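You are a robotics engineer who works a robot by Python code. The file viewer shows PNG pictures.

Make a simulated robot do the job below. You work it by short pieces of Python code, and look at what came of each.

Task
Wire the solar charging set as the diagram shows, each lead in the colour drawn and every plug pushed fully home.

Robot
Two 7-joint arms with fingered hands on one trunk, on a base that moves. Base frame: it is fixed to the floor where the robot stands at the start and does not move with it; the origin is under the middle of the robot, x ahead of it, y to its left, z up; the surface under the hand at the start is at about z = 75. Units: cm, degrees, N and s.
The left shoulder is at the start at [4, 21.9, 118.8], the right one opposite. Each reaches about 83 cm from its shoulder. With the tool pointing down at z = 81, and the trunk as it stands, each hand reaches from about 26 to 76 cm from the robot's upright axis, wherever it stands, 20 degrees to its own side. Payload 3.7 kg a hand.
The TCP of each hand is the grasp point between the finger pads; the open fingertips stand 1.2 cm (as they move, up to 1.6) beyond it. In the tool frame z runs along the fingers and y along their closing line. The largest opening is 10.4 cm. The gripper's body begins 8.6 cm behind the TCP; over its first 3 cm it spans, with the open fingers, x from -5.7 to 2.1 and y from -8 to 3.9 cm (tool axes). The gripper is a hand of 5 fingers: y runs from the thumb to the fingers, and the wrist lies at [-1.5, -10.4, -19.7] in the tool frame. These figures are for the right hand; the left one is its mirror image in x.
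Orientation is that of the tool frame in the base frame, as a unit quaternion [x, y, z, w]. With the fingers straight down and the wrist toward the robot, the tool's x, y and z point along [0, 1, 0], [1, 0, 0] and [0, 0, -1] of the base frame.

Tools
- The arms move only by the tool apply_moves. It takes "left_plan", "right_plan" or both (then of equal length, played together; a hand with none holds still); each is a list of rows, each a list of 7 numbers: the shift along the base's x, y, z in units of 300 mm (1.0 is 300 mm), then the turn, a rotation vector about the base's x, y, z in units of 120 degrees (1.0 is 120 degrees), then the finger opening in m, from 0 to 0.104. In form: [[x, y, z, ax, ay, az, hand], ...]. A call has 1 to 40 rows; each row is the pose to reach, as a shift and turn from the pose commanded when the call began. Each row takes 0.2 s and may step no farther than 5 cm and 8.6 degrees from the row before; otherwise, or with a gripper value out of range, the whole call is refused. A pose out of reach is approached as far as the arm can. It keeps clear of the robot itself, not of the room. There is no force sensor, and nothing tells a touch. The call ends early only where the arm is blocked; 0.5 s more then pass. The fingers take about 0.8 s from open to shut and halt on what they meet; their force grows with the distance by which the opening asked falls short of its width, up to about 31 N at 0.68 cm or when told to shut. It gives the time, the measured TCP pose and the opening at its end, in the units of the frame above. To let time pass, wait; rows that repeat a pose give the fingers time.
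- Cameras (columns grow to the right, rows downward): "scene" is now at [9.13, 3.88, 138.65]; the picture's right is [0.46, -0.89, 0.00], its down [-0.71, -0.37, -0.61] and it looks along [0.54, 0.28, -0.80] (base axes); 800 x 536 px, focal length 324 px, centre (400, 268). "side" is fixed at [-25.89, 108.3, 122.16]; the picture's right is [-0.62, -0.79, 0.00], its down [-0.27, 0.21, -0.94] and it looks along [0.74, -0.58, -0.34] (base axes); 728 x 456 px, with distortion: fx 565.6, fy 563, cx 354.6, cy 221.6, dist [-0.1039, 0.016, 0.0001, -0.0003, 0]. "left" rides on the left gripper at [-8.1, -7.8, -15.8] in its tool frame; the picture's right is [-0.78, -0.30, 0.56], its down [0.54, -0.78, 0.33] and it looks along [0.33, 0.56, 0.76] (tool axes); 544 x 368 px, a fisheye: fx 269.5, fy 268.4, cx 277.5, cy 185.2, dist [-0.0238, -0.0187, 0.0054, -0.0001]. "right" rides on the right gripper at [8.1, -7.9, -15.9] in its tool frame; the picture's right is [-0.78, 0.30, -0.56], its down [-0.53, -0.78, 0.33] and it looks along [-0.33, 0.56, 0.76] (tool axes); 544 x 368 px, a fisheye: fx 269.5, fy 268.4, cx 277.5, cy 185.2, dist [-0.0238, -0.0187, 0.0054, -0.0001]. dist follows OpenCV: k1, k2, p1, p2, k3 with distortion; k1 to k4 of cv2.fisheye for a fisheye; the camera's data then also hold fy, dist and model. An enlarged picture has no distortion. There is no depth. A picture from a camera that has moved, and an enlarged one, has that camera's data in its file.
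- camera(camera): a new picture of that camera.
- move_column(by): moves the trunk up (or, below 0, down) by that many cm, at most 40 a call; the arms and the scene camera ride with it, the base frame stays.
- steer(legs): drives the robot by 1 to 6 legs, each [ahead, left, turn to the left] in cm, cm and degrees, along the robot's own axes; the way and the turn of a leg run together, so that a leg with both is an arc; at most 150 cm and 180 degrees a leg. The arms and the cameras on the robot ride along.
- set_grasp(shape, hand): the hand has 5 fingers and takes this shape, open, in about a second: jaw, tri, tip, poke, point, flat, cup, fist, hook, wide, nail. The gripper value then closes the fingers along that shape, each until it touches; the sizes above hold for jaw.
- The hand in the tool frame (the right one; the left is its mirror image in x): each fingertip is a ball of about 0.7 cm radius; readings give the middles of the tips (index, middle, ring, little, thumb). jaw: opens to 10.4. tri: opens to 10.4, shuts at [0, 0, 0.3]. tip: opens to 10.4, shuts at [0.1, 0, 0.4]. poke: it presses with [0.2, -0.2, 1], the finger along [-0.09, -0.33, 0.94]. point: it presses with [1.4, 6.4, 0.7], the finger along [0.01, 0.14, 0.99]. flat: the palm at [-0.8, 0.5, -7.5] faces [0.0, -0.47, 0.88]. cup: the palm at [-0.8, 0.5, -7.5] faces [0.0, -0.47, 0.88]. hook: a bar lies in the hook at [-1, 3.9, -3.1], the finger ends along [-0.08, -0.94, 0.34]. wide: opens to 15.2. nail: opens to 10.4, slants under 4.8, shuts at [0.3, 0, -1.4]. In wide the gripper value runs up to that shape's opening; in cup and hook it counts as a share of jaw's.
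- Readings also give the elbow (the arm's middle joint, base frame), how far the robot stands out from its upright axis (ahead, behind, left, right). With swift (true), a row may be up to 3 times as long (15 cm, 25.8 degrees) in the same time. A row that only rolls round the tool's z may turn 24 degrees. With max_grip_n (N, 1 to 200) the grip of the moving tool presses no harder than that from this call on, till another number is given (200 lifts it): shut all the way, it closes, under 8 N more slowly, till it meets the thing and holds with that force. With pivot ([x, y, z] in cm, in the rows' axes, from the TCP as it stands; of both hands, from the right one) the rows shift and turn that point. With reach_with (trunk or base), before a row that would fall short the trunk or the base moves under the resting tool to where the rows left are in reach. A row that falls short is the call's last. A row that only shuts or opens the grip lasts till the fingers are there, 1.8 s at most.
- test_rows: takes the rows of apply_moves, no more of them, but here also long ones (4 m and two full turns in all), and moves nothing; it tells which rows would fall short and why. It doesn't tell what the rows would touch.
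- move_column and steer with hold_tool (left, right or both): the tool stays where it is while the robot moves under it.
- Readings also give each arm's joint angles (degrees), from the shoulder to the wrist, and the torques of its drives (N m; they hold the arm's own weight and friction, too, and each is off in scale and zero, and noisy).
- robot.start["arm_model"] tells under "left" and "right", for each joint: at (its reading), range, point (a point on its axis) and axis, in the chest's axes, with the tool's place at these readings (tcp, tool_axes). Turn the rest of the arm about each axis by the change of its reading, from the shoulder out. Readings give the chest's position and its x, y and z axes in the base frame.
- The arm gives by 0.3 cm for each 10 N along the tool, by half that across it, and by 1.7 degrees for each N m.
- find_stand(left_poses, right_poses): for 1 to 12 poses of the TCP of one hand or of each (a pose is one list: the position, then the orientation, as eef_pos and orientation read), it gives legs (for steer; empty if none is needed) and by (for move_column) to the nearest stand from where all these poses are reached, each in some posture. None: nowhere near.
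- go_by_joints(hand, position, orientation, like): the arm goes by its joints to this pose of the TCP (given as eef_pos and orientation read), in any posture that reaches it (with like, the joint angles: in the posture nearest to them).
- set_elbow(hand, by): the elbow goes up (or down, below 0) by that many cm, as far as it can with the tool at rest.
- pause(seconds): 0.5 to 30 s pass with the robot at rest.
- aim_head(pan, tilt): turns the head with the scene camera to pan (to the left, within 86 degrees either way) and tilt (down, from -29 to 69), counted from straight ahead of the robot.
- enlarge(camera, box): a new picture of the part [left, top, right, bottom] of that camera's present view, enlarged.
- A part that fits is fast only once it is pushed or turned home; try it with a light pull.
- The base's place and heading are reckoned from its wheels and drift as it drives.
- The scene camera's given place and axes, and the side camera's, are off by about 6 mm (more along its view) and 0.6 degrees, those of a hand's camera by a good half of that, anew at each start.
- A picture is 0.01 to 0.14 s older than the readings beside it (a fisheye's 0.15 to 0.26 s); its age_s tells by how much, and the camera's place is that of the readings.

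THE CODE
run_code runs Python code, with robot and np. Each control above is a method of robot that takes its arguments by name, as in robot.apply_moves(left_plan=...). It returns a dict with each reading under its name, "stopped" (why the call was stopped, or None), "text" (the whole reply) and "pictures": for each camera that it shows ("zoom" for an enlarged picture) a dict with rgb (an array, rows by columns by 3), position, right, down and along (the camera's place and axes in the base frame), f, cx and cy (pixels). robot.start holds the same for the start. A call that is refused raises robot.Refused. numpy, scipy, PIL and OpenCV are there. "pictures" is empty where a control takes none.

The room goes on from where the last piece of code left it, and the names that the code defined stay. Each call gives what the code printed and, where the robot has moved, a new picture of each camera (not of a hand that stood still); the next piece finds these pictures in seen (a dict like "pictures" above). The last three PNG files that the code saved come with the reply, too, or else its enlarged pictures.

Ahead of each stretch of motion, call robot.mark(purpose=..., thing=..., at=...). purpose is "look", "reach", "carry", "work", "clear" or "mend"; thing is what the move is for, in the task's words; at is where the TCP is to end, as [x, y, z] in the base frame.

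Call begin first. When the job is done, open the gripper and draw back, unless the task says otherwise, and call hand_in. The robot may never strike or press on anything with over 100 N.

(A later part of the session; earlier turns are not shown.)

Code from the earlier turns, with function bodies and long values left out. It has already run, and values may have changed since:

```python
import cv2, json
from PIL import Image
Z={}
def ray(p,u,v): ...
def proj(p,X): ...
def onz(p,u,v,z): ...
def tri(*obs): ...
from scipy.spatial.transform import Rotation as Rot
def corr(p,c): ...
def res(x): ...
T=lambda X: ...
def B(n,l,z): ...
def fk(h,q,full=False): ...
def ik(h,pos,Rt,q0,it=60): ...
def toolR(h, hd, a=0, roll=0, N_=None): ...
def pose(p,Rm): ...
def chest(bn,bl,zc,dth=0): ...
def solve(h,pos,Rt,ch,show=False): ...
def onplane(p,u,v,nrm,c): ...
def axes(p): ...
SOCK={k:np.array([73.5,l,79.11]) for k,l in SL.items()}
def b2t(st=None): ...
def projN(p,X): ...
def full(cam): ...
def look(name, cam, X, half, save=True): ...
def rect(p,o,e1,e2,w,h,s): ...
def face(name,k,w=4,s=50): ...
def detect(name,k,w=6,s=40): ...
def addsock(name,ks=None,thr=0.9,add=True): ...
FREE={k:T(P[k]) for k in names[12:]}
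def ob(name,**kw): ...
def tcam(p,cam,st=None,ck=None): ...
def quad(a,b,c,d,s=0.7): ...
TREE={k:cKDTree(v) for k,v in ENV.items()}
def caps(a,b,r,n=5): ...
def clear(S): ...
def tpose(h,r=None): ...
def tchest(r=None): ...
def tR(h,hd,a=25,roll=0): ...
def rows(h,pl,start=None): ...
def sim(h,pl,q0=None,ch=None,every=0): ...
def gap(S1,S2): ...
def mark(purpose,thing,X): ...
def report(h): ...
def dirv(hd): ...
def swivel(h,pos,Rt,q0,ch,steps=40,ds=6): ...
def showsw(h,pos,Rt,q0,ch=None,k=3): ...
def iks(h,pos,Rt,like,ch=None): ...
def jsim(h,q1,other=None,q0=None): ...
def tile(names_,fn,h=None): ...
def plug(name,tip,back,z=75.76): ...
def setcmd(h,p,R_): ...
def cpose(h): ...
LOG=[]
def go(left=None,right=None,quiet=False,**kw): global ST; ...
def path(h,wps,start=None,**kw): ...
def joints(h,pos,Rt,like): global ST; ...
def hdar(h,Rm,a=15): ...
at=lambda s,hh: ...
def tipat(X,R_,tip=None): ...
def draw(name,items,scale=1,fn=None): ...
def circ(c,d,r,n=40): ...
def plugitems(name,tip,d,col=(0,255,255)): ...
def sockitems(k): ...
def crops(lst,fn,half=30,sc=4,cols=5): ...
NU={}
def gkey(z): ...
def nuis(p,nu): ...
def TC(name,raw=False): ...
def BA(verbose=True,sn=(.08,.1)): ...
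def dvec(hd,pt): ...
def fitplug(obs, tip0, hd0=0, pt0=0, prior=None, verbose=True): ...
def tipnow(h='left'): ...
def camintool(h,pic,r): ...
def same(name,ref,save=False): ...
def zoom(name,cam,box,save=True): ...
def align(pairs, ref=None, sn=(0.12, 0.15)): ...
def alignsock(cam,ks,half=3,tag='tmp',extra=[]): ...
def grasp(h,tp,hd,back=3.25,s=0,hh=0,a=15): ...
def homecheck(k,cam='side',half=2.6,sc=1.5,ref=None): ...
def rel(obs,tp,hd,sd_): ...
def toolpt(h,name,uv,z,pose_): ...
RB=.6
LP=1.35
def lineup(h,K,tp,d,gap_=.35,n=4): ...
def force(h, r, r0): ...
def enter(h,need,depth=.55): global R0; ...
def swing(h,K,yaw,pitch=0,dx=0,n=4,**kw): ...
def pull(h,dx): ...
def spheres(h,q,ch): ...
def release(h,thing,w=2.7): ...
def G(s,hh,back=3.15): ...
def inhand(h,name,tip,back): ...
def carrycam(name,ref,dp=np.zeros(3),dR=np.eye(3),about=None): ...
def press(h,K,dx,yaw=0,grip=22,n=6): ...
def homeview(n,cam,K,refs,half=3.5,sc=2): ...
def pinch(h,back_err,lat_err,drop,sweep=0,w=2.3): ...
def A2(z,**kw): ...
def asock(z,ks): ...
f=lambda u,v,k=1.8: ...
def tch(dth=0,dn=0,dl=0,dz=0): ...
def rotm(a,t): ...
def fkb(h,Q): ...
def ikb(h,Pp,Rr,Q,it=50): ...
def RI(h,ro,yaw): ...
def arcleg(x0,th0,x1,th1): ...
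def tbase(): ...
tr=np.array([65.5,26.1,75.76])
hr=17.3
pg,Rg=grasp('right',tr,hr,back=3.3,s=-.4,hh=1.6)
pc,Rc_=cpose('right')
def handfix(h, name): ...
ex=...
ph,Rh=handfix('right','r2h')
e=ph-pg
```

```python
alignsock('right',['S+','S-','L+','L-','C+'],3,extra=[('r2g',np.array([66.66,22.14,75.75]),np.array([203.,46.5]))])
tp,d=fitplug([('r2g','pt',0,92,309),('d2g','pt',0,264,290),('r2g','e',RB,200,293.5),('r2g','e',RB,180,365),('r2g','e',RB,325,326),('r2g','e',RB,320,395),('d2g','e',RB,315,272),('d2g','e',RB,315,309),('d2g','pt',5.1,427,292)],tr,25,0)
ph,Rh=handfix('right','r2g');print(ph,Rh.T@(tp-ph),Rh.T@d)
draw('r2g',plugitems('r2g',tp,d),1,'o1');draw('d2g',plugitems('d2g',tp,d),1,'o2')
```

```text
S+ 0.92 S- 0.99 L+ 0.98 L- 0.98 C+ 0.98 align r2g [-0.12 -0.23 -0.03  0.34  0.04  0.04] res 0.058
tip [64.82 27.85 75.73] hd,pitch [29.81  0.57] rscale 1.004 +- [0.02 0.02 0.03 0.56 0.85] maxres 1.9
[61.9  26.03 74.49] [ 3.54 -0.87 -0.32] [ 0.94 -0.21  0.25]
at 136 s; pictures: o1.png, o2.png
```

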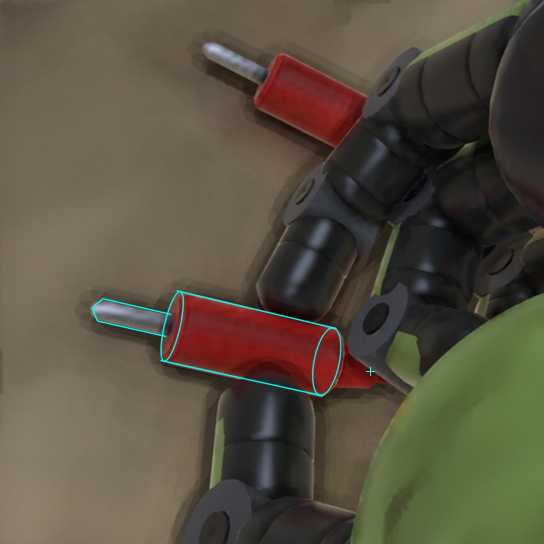

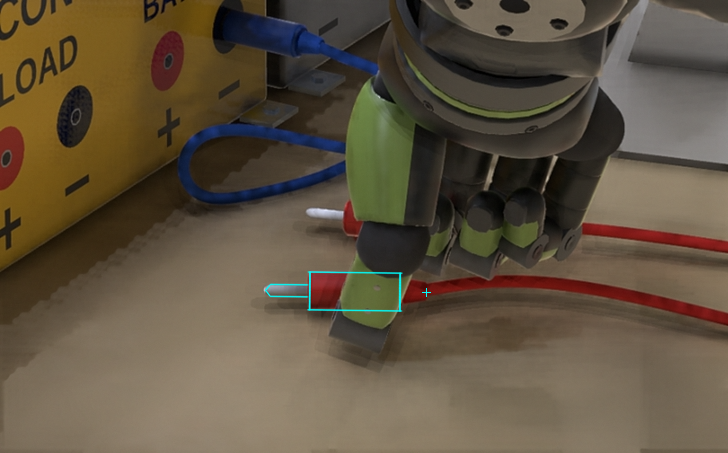

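```python
TIPr=np.array([3.5,-.8,-.4])
pc,Rc_=cpose('right');Rm_=RI('right',15,16)
pm=tipat(SOCK['B+']+[-3.2,-.6,.15],Rm_,TIPr)
lift=[(pc+[0,0,.5],Rc_,0),(pc+[0,.1,1.4],Rc_,0)]
Rmid=RI('right',8,17)
pl=lift+path('right',[(pc+[.4,2.2,4.3],RI('right',2,17),0),(pm+[-1.6,-7,1.3],RI('right',12,16),0),(pm,Rm_,0)],start=lift[-1][:2],v=3.2)
print(len(pl));q,S=sim('right',pl,every=3)
mark('carry','red lead, first plug to module B +',tipat(SOCK['B+']-[.35,0,0],RI('right',15,-12),TIPr))
go(right=pl,max_grip_n=14)
look('r3','right',SOCK['B+']-[3,0,0],6);look('d3','side',SOCK['B+']-[3.5,0,0],5)
```

```text
11
right 0 True [-24.  22.  33.  99.  -8. -77. 101.] elbow [25. 26. 96.]
right 3 True [-22.  23.  34. 106.  -5. -86.  99.] elbow [26. 26. 96.]
right 6 True [-11.  22.  28. 104.  -4. -90. 102.] elbow [29. 31. 94.]
right 9 True [ -2.  19.  21.  98.  -7. -91. 106.] elbow [32. 35. 93.]
right 10 True [ -0.  19.  20.  97.  -8. -91. 106.] elbow [32. 36. 93.]
{'stand': (13.0, 10, 1), 'dev': (4.5, 23, 10), 'wall': (12.9, 24, 10), 'table': (1.0, 20, 0)}
right t 138.6 tcp [67.25 45.75 77.8 ] hd,pitch (15.5, 3.6) w 0.68 q [-0.4, 18.9, 19.8, 97.4, -7.3, -91.4, 106.2] elbow [32. 36. 93.] tips [0.38, 0.89, -1.44] [0.28, -1.31, -1.45] chest [  5.4   55.74 123.01] {'stand': (24.4, 43), 'dev': (4.6, 23), 'wall': (12.8, 24), 'table': (3.0, 23)}
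  miss [-0.12  0.34  0.22] [0.03 0.48 0.06] w 0.68
at 139 s; pictures: scene, right, side, r3.png, d3.png
```

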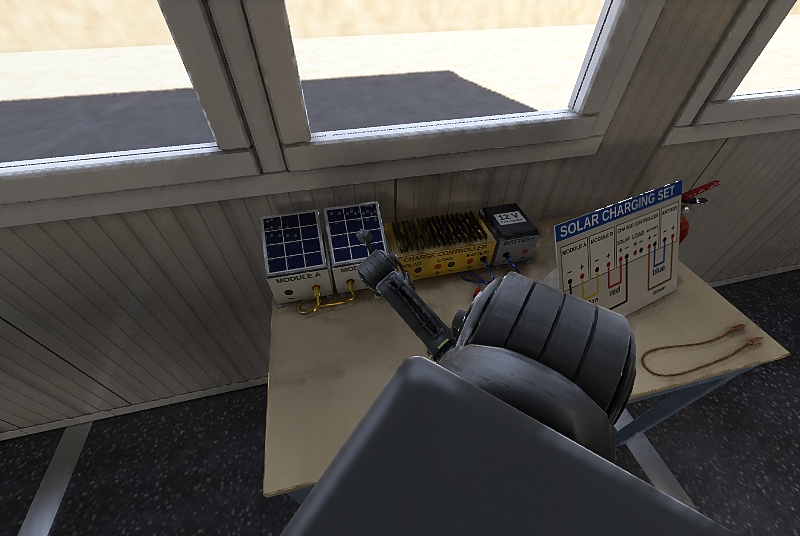

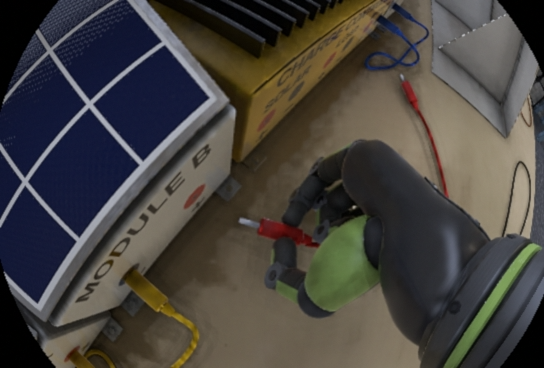

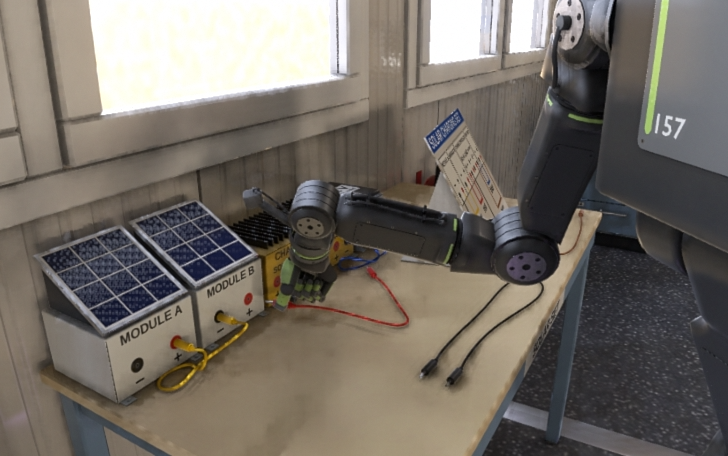

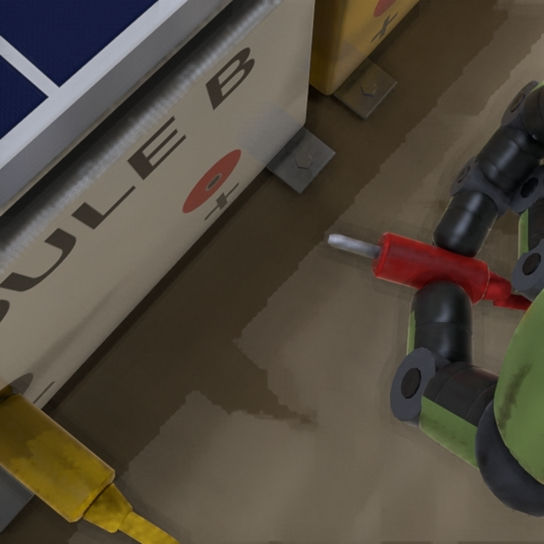

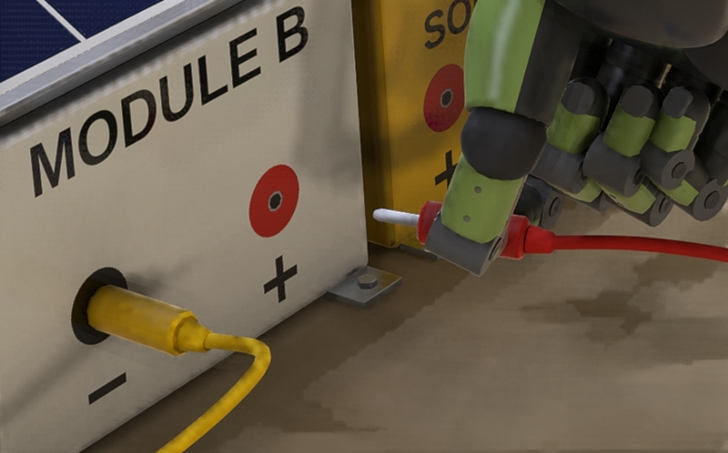

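```python
look('r3p','right',SOCK['B+']-[5.2,1.2,0],3.6,False)
print(detect('r3','B+'),detect('d3','B+'))
print(projN(TC('d3'),np.array([FREE['bB2']])),projN(TC('r3'),np.array([FREE['bB2'],FREE['bC1']])))
crops([('r3',213,181),('r3',305,160),('r3',369,89),('d3',367,280),('d3',274,201),('d3',374,214),('d3',428,222),('d3',520,237),('d3',553,241),('r3',328,239)],'t1',half=24,sc=6)
Image.fromarray(cv2.resize(Z['r3p']['rgb'],None,fx=1.5,fy=1.5,interpolation=cv2.INTER_CUBIC)).save('t2.png')
```

```text
(array([212.2 , 180.67]), 0.9781553149223328, array([ 0.  ,  0.18, -0.32])) (array([273.86, 200.53]), 0.9925309419631958, array([ 0., -0.,  0.]))
[[366.61 278.61]] [[306.   151.02]
 [370.58  79.34]]
at 139 s; pictures: t1.png, t2.png
```

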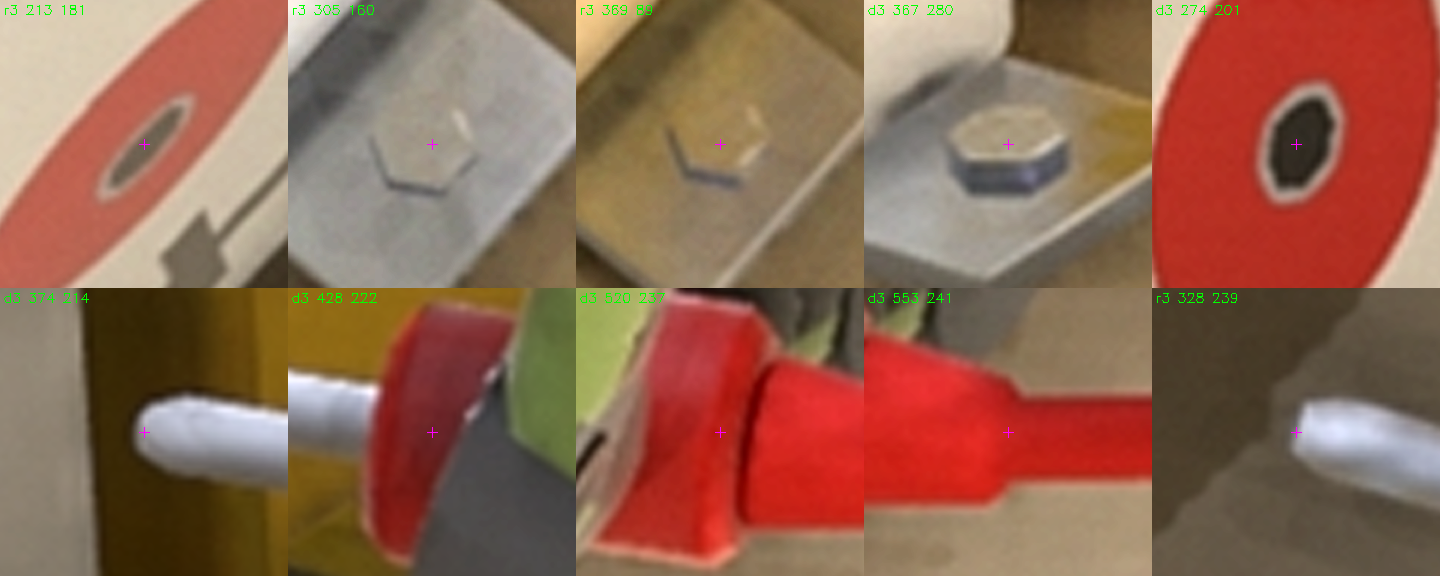

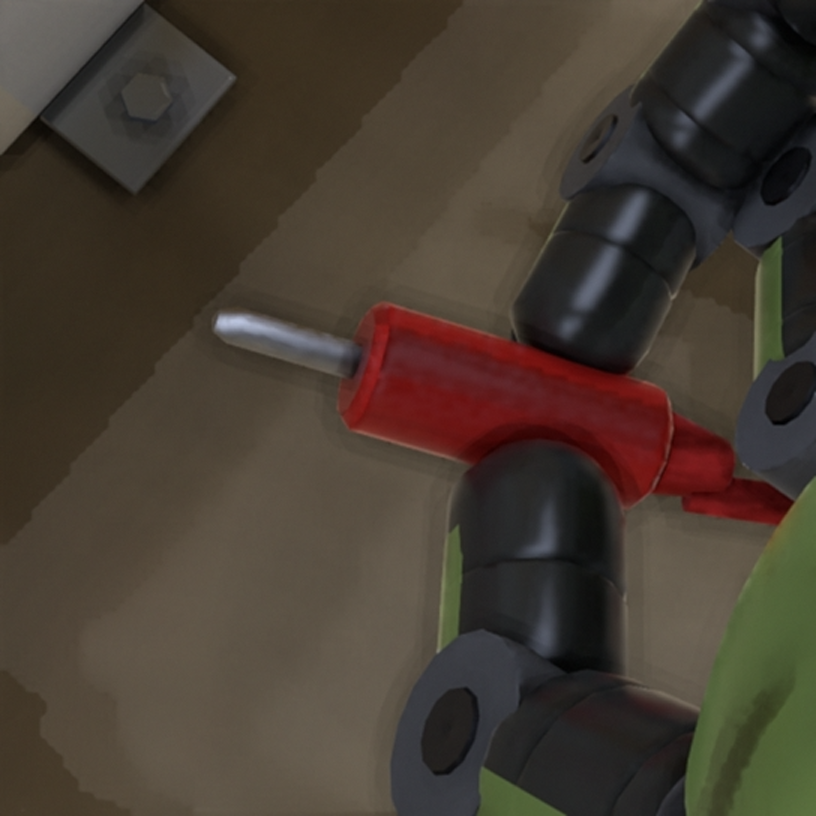

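```python
alignsock('right',['S+','S-','L+'],4,extra=[('r3',SOCK['B+'],np.array([212.6,181.]))]+A2('r3',bB2=(303.5,159.8),bC1=(368.5,87.5)))
tp,d=fitplug([('r3p','pt',0,142.5,215.2),('r3p','e',RB,263.2,203.2),('r3p','e',RB,333.2,224.5),('r3p','e',RB,436.5,256.5),('r3p','e',RB,239.8,287.8),('r3p','e',RB,306.5,307.8),
 ('d3','pt',0,373,214),('d3','e',RB,432,201),('d3','e',RB,422,244),('d3','e',RB,515,214),('d3','e',RB,508,258),('d3','pt',5.1,553,242)],SOCK['B+']-[3.2,.5,0],26,0)
ph,Rh=handfix('right','r3');print(ph,cpose('right')[0],Rh.T@(tp-ph),Rh.T@d)
draw('r3p',plugitems('r3p',tp,d),1.3,'o1');draw('d3',plugitems('d3',tp,d)+sockitems('B+'),1.5,'o2')
```

```text
S+ 0.94 S- 0.94 L+ 0.95 align r3 [ 0.03 -0.13  0.03 -0.31 -0.21  0.  ] res 0.027
tip [70.32 46.6  79.22] hd,pitch [24.25  7.  ] rscale 1.019 +- [0.02 0.02 0.02 0.45 0.5 ] maxres 3.1
[67.34 45.52 77.84] [67.37 45.4  77.58] [ 3.41 -0.53 -0.2 ] [ 0.96 -0.16  0.24]
at 139 s; pictures: o1.png, o2.png
```

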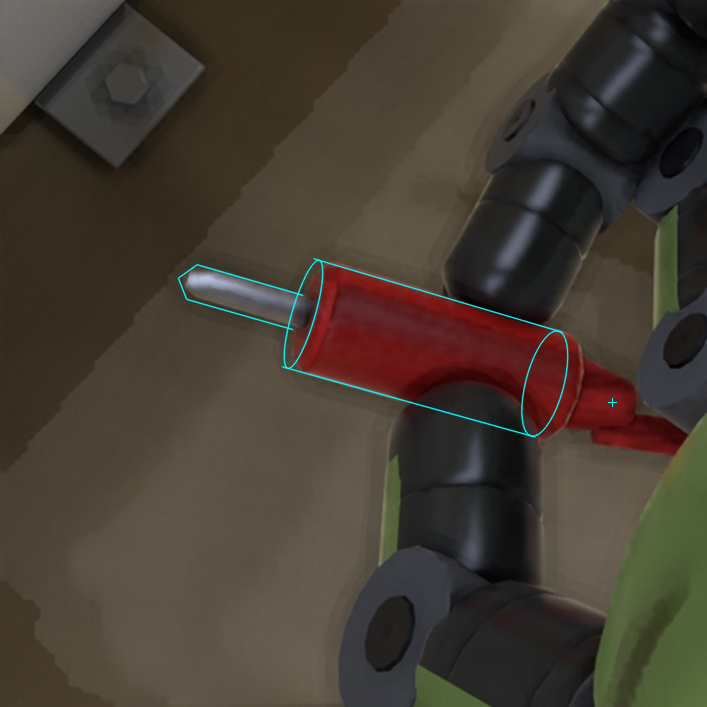

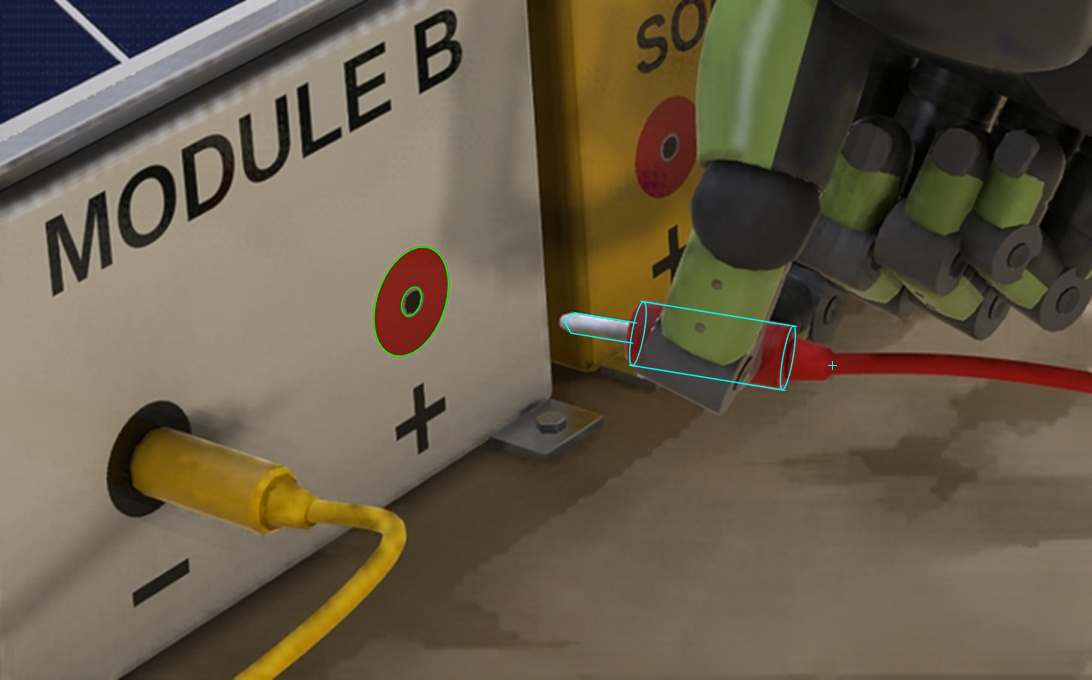

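```python
print({k_:v_ for k_,v_ in Z['r3p'].items() if k_ not in('rgb',)})
look('r3q','right',SOCK['B+']-[5.2,1.2,0],3.6,False);look('d3q','side',SOCK['B+']-[3.5,0,0],5,False)
print({k_:v_ for k_,v_ in Z['r3q'].items() if k_ not in('rgb',)})
r_=robot.camera(camera='right');print(r_['text'][:1500])
tile(['r3p','r3q'],'t1')
```

```text
{'position': array([47.19, 69.25, 96.69]), 'right': array([-0.53, -0.82,  0.19]), 'down': array([-0.84,  0.48, -0.28]), 'along': array([ 0.13, -0.31, -0.94]), 'f': 1250.7, 'cx': 323.1, 'cy': 48.5, 'age_s': 0.181, 'cam': 'right', 'st': 2, 'box': [213, 175, 322, 284]}
{'position': array([47.19, 69.25, 96.69]), 'right': array([-0.53, -0.82,  0.19]), 'down': array([-0.84,  0.48, -0.28]), 'along': array([ 0.13, -0.31, -0.94]), 'f': 1250.7, 'cx': 323.1, 'cy': 48.5, 'age_s': 0.181, 'cam': 'right', 'st': 2, 'box': [213, 175, 322, 284]}
taken
at 139 s; pictures: t1.png
```

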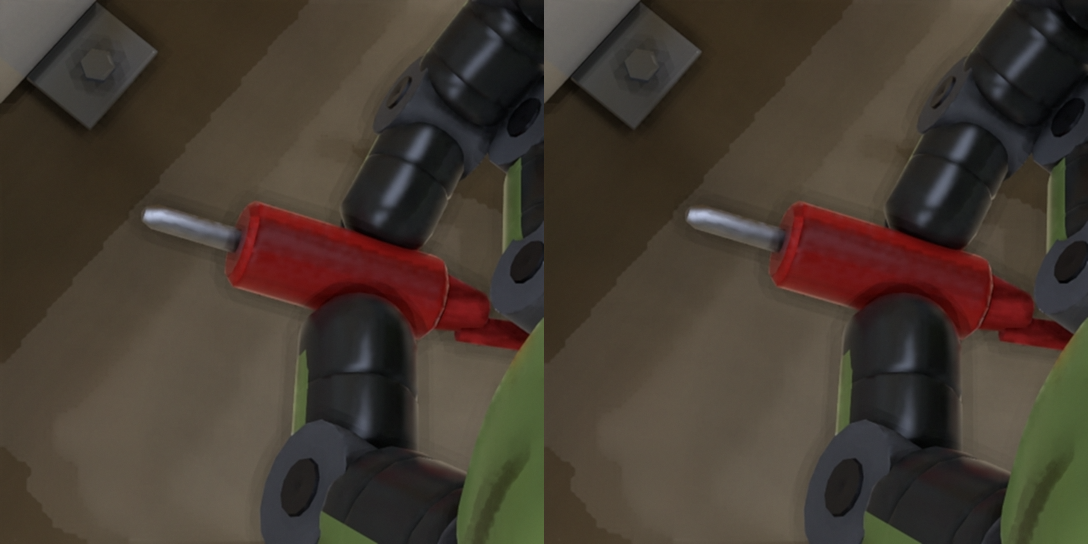

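```python
ST=robot.pause(seconds=.5);LOG.append(ST);report('right')
look('r4','right',SOCK['B+']-[3,0,0],6,False);look('r4p','right',SOCK['B+']-[5.2,1.2,0],3.6,False);look('d4','side',SOCK['B+']-[3.5,0,0],5,False)
print(Z['r4p']['box'],Z['r3p']['box'],Z['d4']['age_s'],Z['d3']['age_s'])
tile(['r4','r4p'],'t1');tile(['d3','d4'],'t2')
```

```text
right t 139.1 tcp [67.23 45.74 77.83] hd,pitch (15.4, 3.8) w 0.68 q [-0.5, 18.9, 19.9, 97.5, -7.2, -91.4, 106.1] elbow [32. 36. 93.] tips [0.38, 0.89, -1.44] [0.28, -1.31, -1.45] chest [  5.39  55.74 123.01] {'stand': (24.4, 43), 'dev': (4.6, 23), 'wall': (12.8, 24), 'table': (3.0, 23)}
[213, 173, 322, 282] [213, 175, 322, 284] 0.119 0.108
at 139 s; pictures: scene, side, t1.png, t2.png
```

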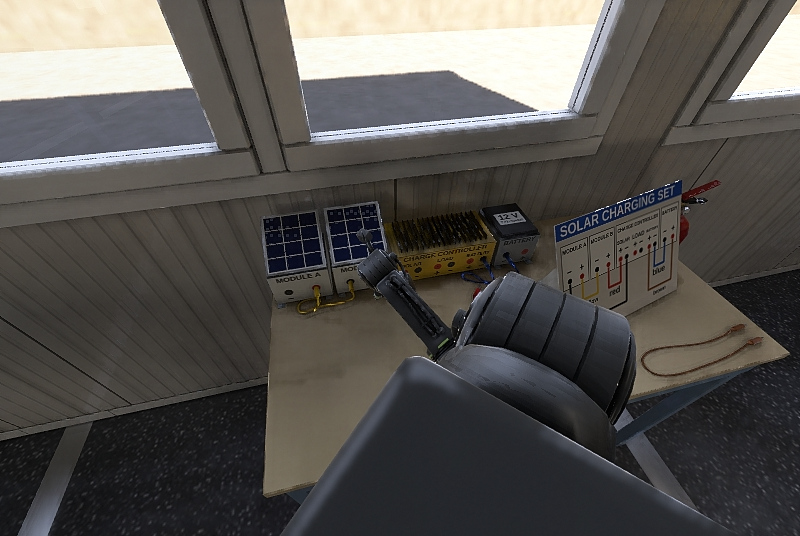

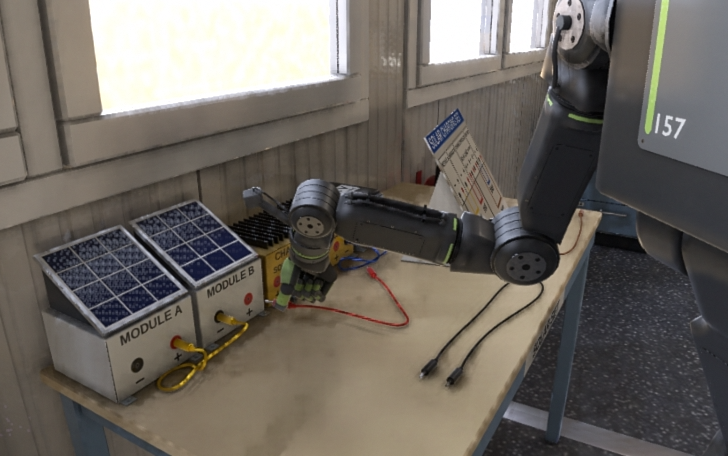

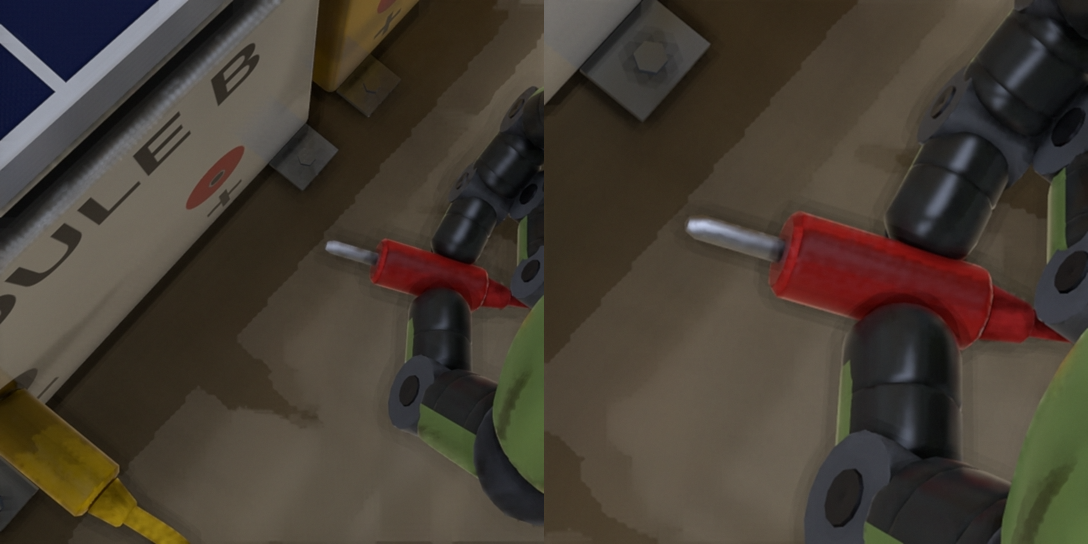

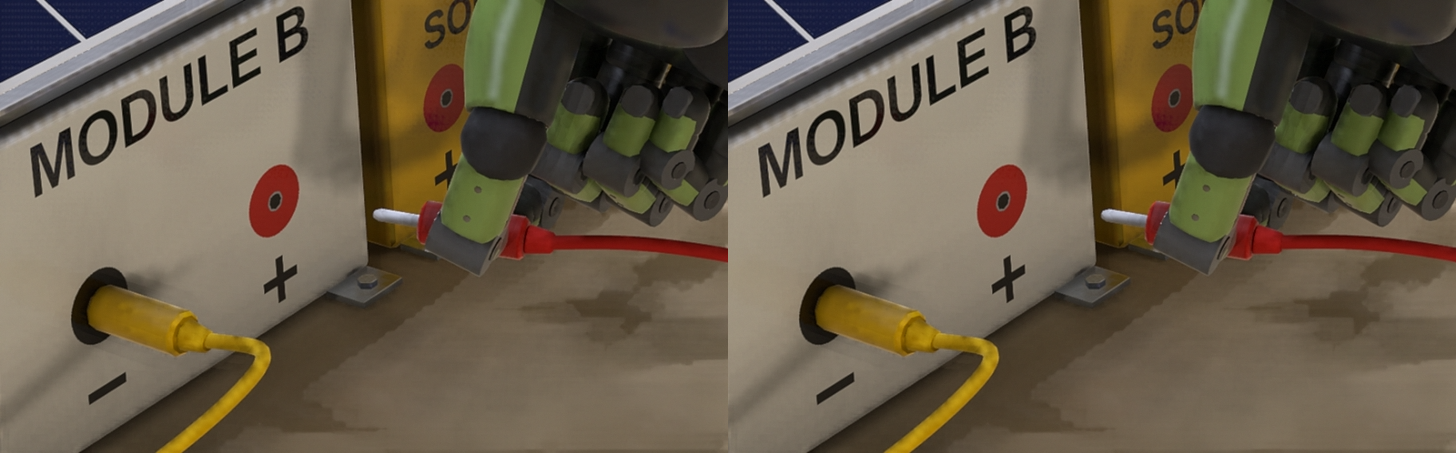

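```python
NU[gkey('r4')]=np.zeros(6)
dd=detect('r4','B+');print(dd)
alignsock('right',['S+','S-','L+'],4,extra=[('r4',SOCK['B+'],dd[0])]+A2('r4p',bB2=(106.5,57.5)))
print(projN(TC('r4'),np.array([FREE['bB2'],FREE['bC1']])))
tp,d=fitplug([('r4p','pt',0,142.5,225.2),('r4p','e',RB,263.2,213.2),('r4p','e',RB,333.2,234.5),('r4p','e',RB,436.5,266.5),('r4p','e',RB,239.8,297.8),('r4p','e',RB,306.5,317.8),('r4p','pt',5.1,486.5,321.2),
 ('d4','pt',0,373,214.3),('d4','e',RB,432,201.3),('d4','e',RB,422,244.3),('d4','e',RB,515,214.3),('d4','e',RB,508,258.3),('d4','pt',5.1,553,242.3)],SOCK['B+']-[3.2,.5,0],26,0)
ph,Rh=handfix('right','r4');print(ph,cpose('right')[0],Rh.T@(tp-ph),Rh.T@d)
Image.fromarray(np.hstack([draw('r4p',plugitems('r4p',tp,d),1.25),draw('d4',plugitems('d4',tp,d)+sockitems('B+'),1.5)[:680]])).save('o1.png')
crops([('r4p',107,58),('r4',369,87),('r4',215,178)],'t1',half=40,sc=4,cols=3)
```

```text
(array([215.53, 177.11]), 0.9869410395622253, array([ 0.  ,  0.02, -0.29]))
S+ 0.97 S- 0.98 L+ 0.98 align r4 [ 0.06 -0.07 -0.07  0.01 -0.09 -0.12] res 0.017
[[306.25 156.13]
 [371.32  84.1 ]]
tip [70.16 46.88 79.37] hd,pitch [23.97  6.52] rscale 1.009 +- [0.02 0.02 0.02 0.42 0.48] maxres 1.4
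[67.32 45.68 77.75] [67.37 45.4  77.58] [ 3.38 -0.75 -0.39] [ 0.96 -0.16  0.25]
at 139 s; pictures: o1.png, t1.png
```

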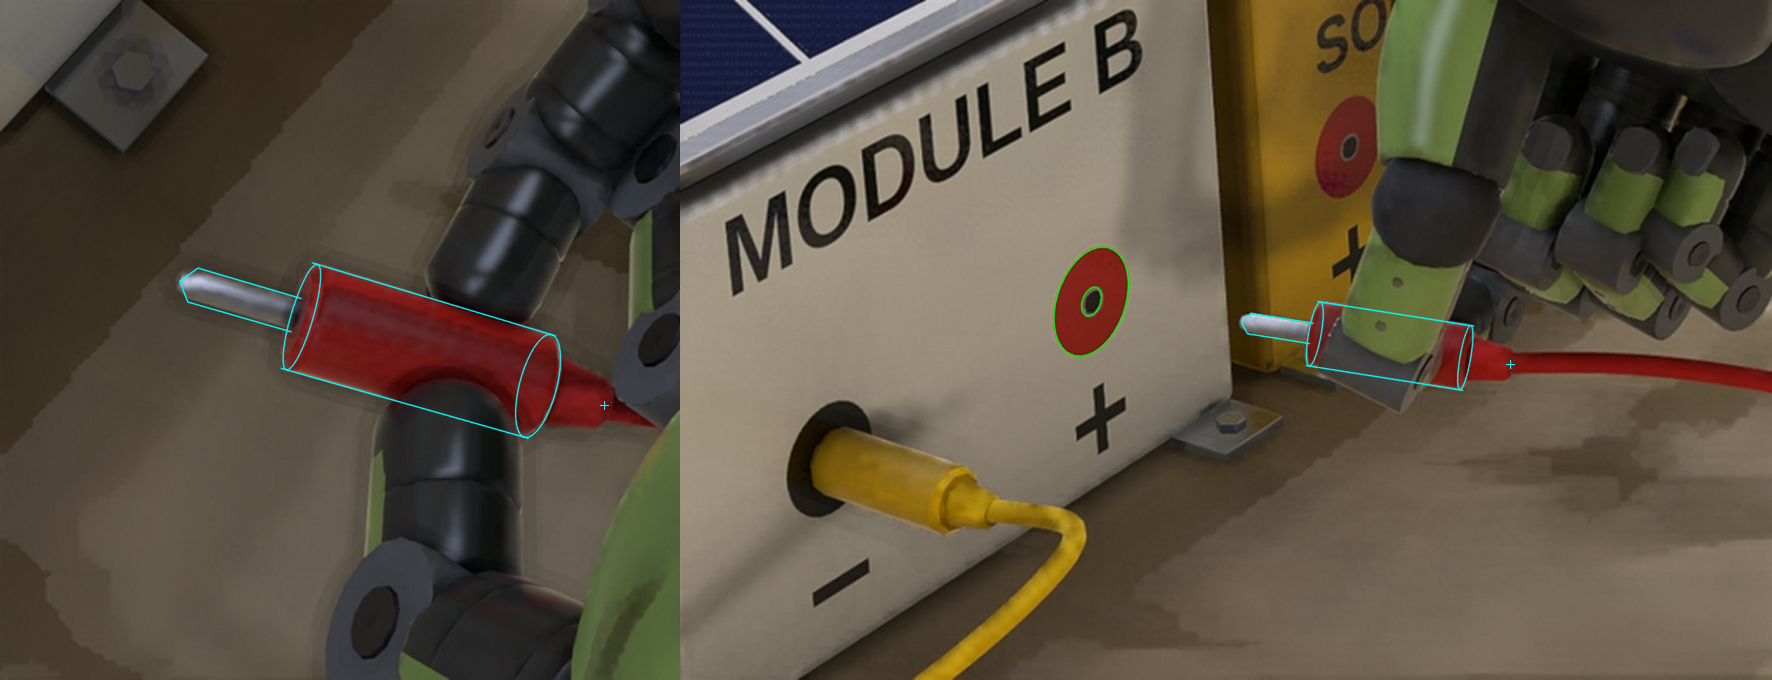

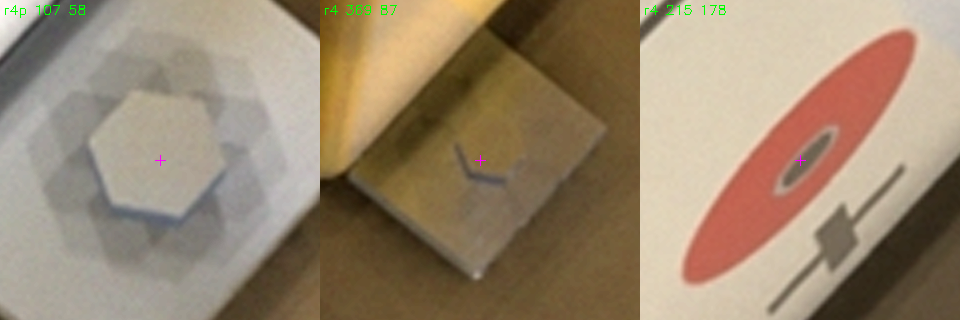

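```python
def simline(h,K,tp,d,depth=1.6):
    pc,Rc_=cpose(h);dR=Rot.from_rotvec(np.cross(d,[1,0,0])).as_matrix();pn=SOCK[K]+[depth,0,0]+dR@(pc-tp)
    q,S=sim(h,path(h,[(pn,dR@Rc_,0)]));S=S[-1]
    dd=TREE['dev'].query(S[:,:3])[0]-S[:,3];print([(int(i),round(float(dd[i]),1)) for i in np.argsort(dd)[:6]]);return q
simline('right','B+',tp,d)
def lineup(h,K,tp,d,gap_=.35,n=6):
    pc,Rc_=cpose(h);ax=np.cross(d,[1,0,0]);ax*=np.arcsin(np.linalg.norm(ax))/np.linalg.norm(ax);dR=Rot.from_rotvec(ax).as_matrix()
    tgt=SOCK[K]-[gap_,0,0];pl=[]
    for t in np.linspace(0,1,n+1)[1:]:
        u=1-(1-min(1,t*1.25))**1.4;tt=1-(1-t)**1.9;r_=Rot.from_rotvec(ax*u).as_matrix()
        pl.append((tp+(tgt-tp)*[tt,u,u]+r_@(pc-tp),r_@Rc_,0))
    go(**{h:pl});return tgt,dR
pc0=cpose('right');tgt,dR=lineup('right','B+',tp,d,n=6)
look('r5','right',SOCK['B+']-[1.8,0,0],4,False);look('d5','side',SOCK['B+']-[1.5,0,0],5,False)
tile(['r5','d5'],'t1')
```

```text
right 5 True [  20.   18.   19.   75.  -16. -101.  120.] elbow [39. 43. 96.]
{'stand': (24.7, 43, 0), 'dev': (0.3, 20, 5), 'wall': (4.4, 25, 5), 'table': (3.0, 23, 0)}
[(20, 0.3), (19, 0.8), (18, 1.2), (6, 1.3), (23, 1.4), (7, 1.5)]
right t 140.5 tcp [69.9  47.24 77.59] hd,pitch (-8.5, -2.8) w 0.69 q [17.1, 16.4, 20.7, 79.9, -16.4, -103.3, 120.0] elbow [38. 43. 95.] tips [0.38, 0.89, -1.44] [0.28, -1.31, -1.45] chest [  5.42  55.78 123.01] {'stand': (27.9, 43), 'dev': (2.1, 20), 'wall': (6.1, 25), 'table': (3.0, 23)}
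  miss [ 0.08  0.14 -0.1 ] [-0.    0.2  -0.09] w 0.69
at 141 s; pictures: scene, right, side, t1.png
```

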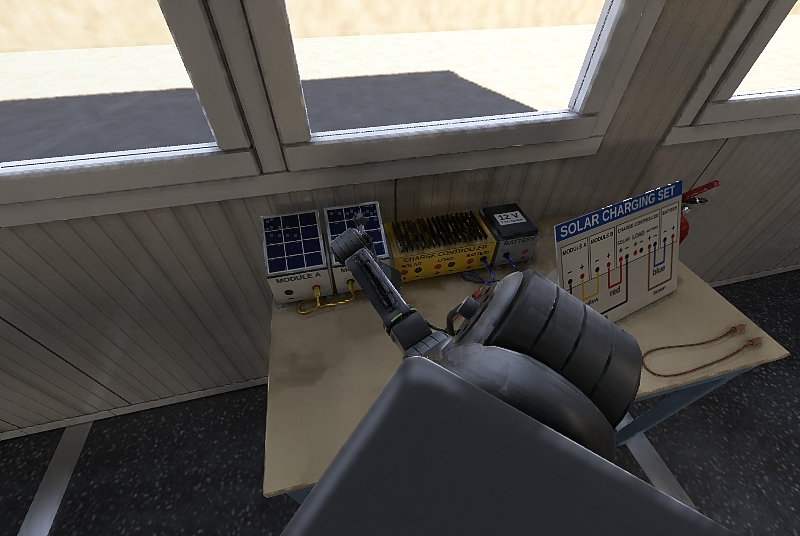

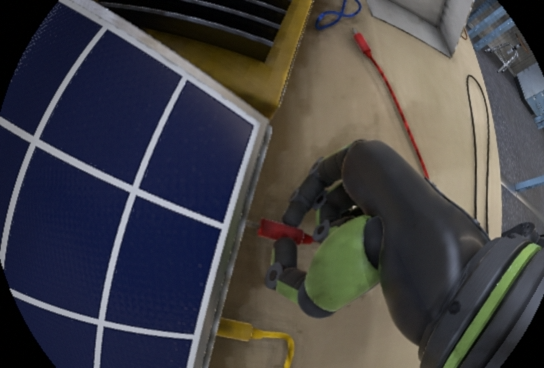

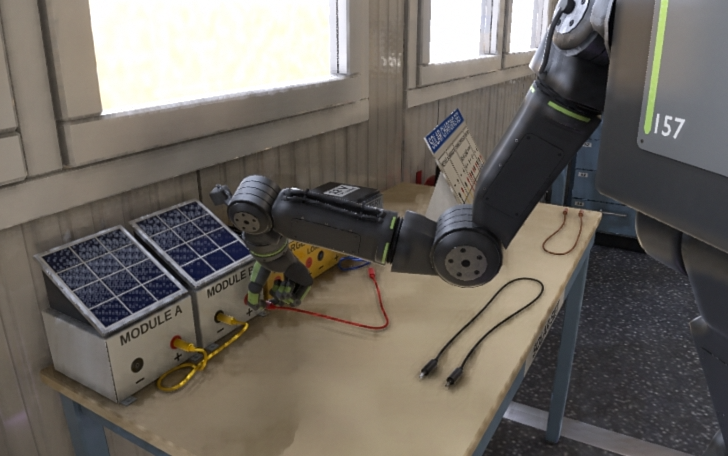

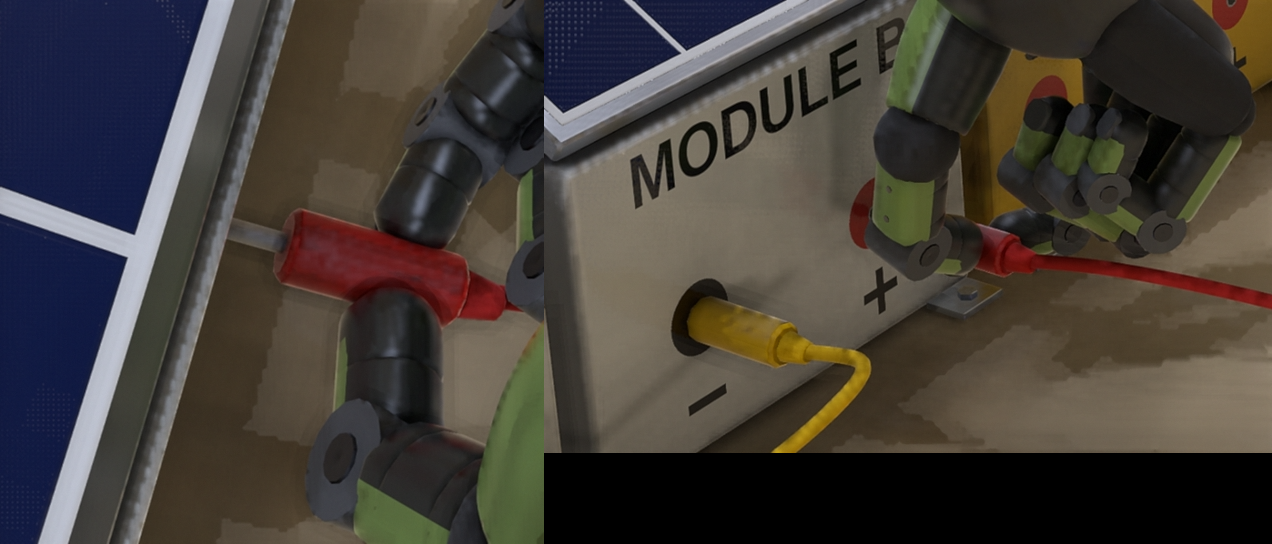

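```python
tp0,d0=tp,d
carrycam('r5','r4',dp=tgt-tp0,dR=dR,about=tp0)
ex_=np.array([1.,0,0])
look('r5y','right',SOCK['B-']-[2,0,0],3,False);look('d5p','side',SOCK['B+']-[3.5,0,0],3,False)
print(NU[gkey('r5')])
a=draw('r5',plugitems('r5',tgt,ex_),1.5);b=draw('r5y',plugitems('r5y',SOCK['B-']+[LP,0,0],ex_),1.5)
Image.fromarray(np.hstack([a,b])).save('o1.png')
draw('d5p',plugitems('d5p',tgt,ex_)+sockitems('B+')+plugitems('d5p',SOCK['B-']+[LP,0,0],ex_),2,'o2')
```

```text
[ 0.08  0.19 -0.02  0.03  0.07  0.08]
at 141 s; pictures: o1.png, o2.png
```

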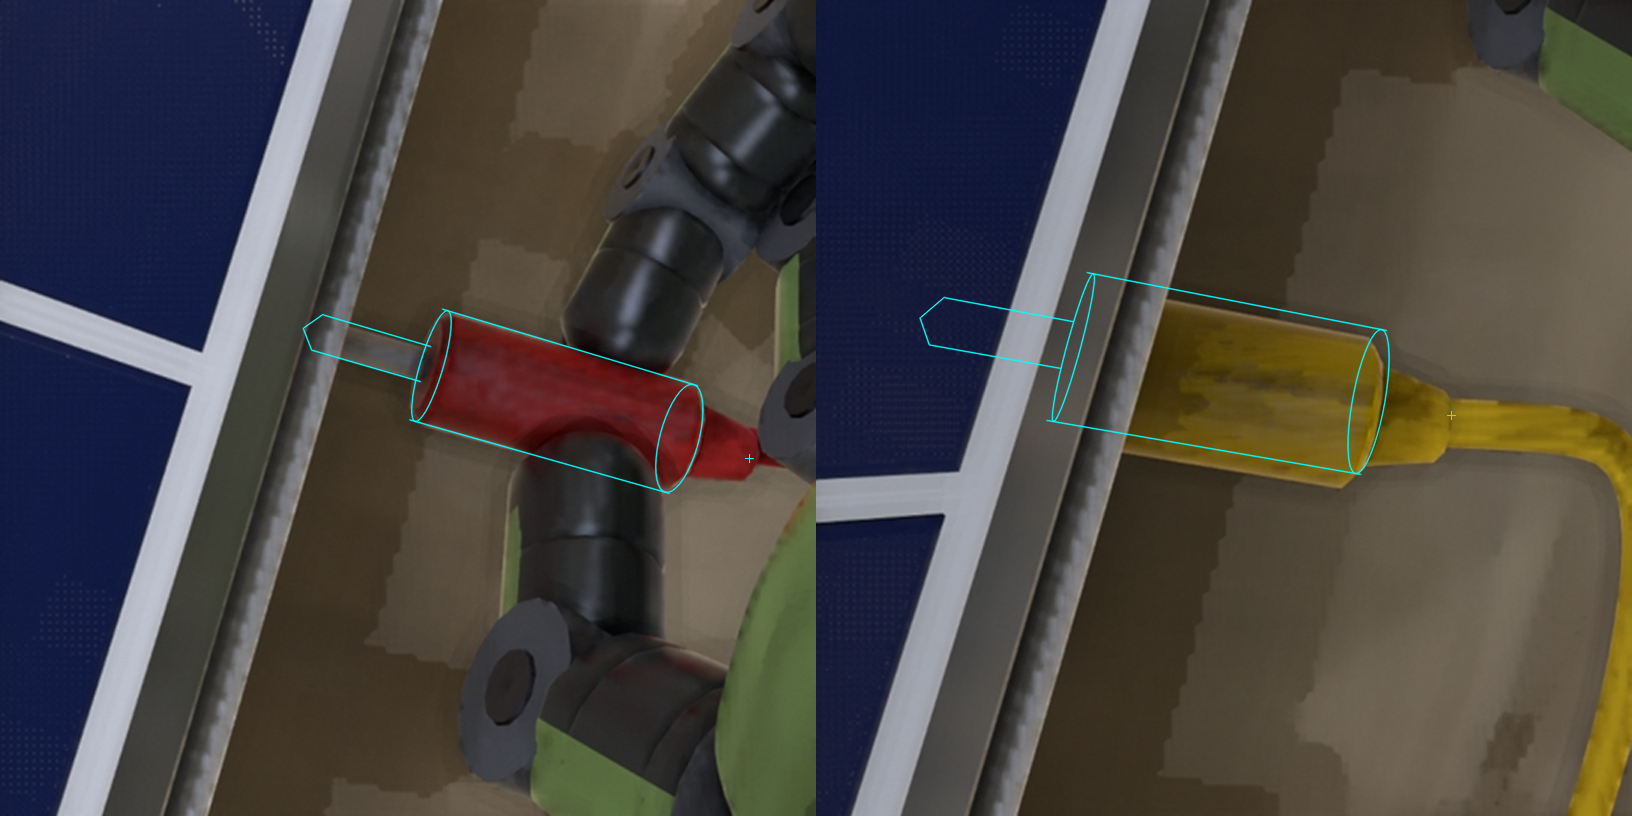

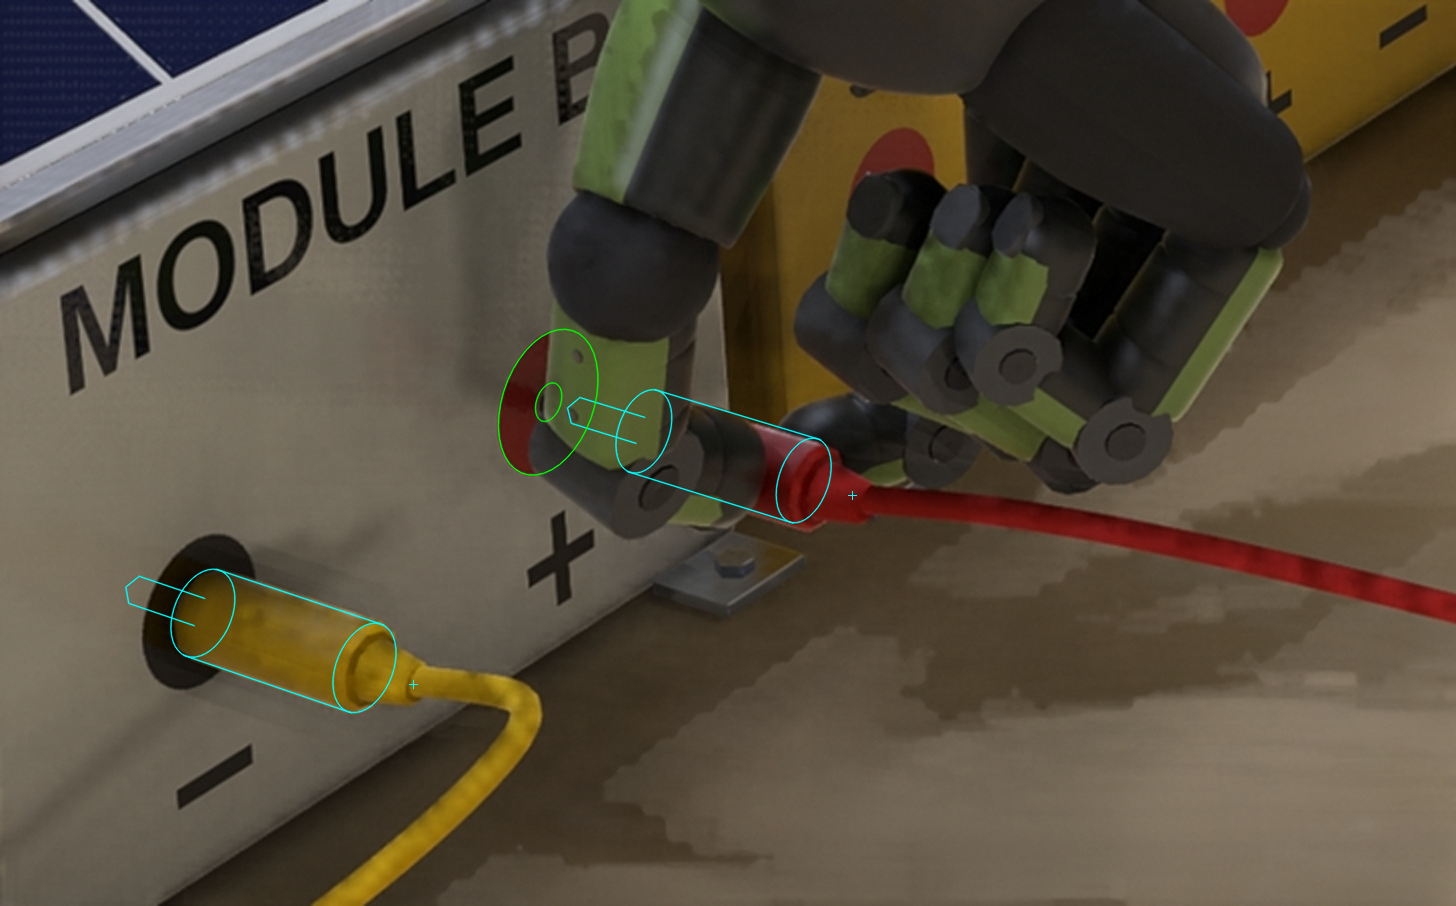

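```python
mark('work','red lead, first plug into module B +',cpose('right')[0]+[2.2,0,0])
F=enter('right',[.45,.10,.07])
look('r6','right',SOCK['B+']-[1.8,0,0],4,False);look('d6','side',SOCK['B+']-[3.5,0,0],3,False)
carrycam('r6','r5',dp=np.array([.9,0,0]))
Image.fromarray(np.hstack([draw('r6',plugitems('r6',SOCK['B+']+[.55,0,0],ex_),1.25),draw('d6',plugitems('d6',SOCK['B+']+[.55,0,0],ex_)+sockitems('B+'),1.5)[:680]])).save('o1.png')
```

```text
miss [-0.06  0.16 -0.05] [0.09 0.15 0.03] w 0.65
force [ 4.22 -0.4   0.29]
at 142 s; pictures: scene, right, side, o1.png
```

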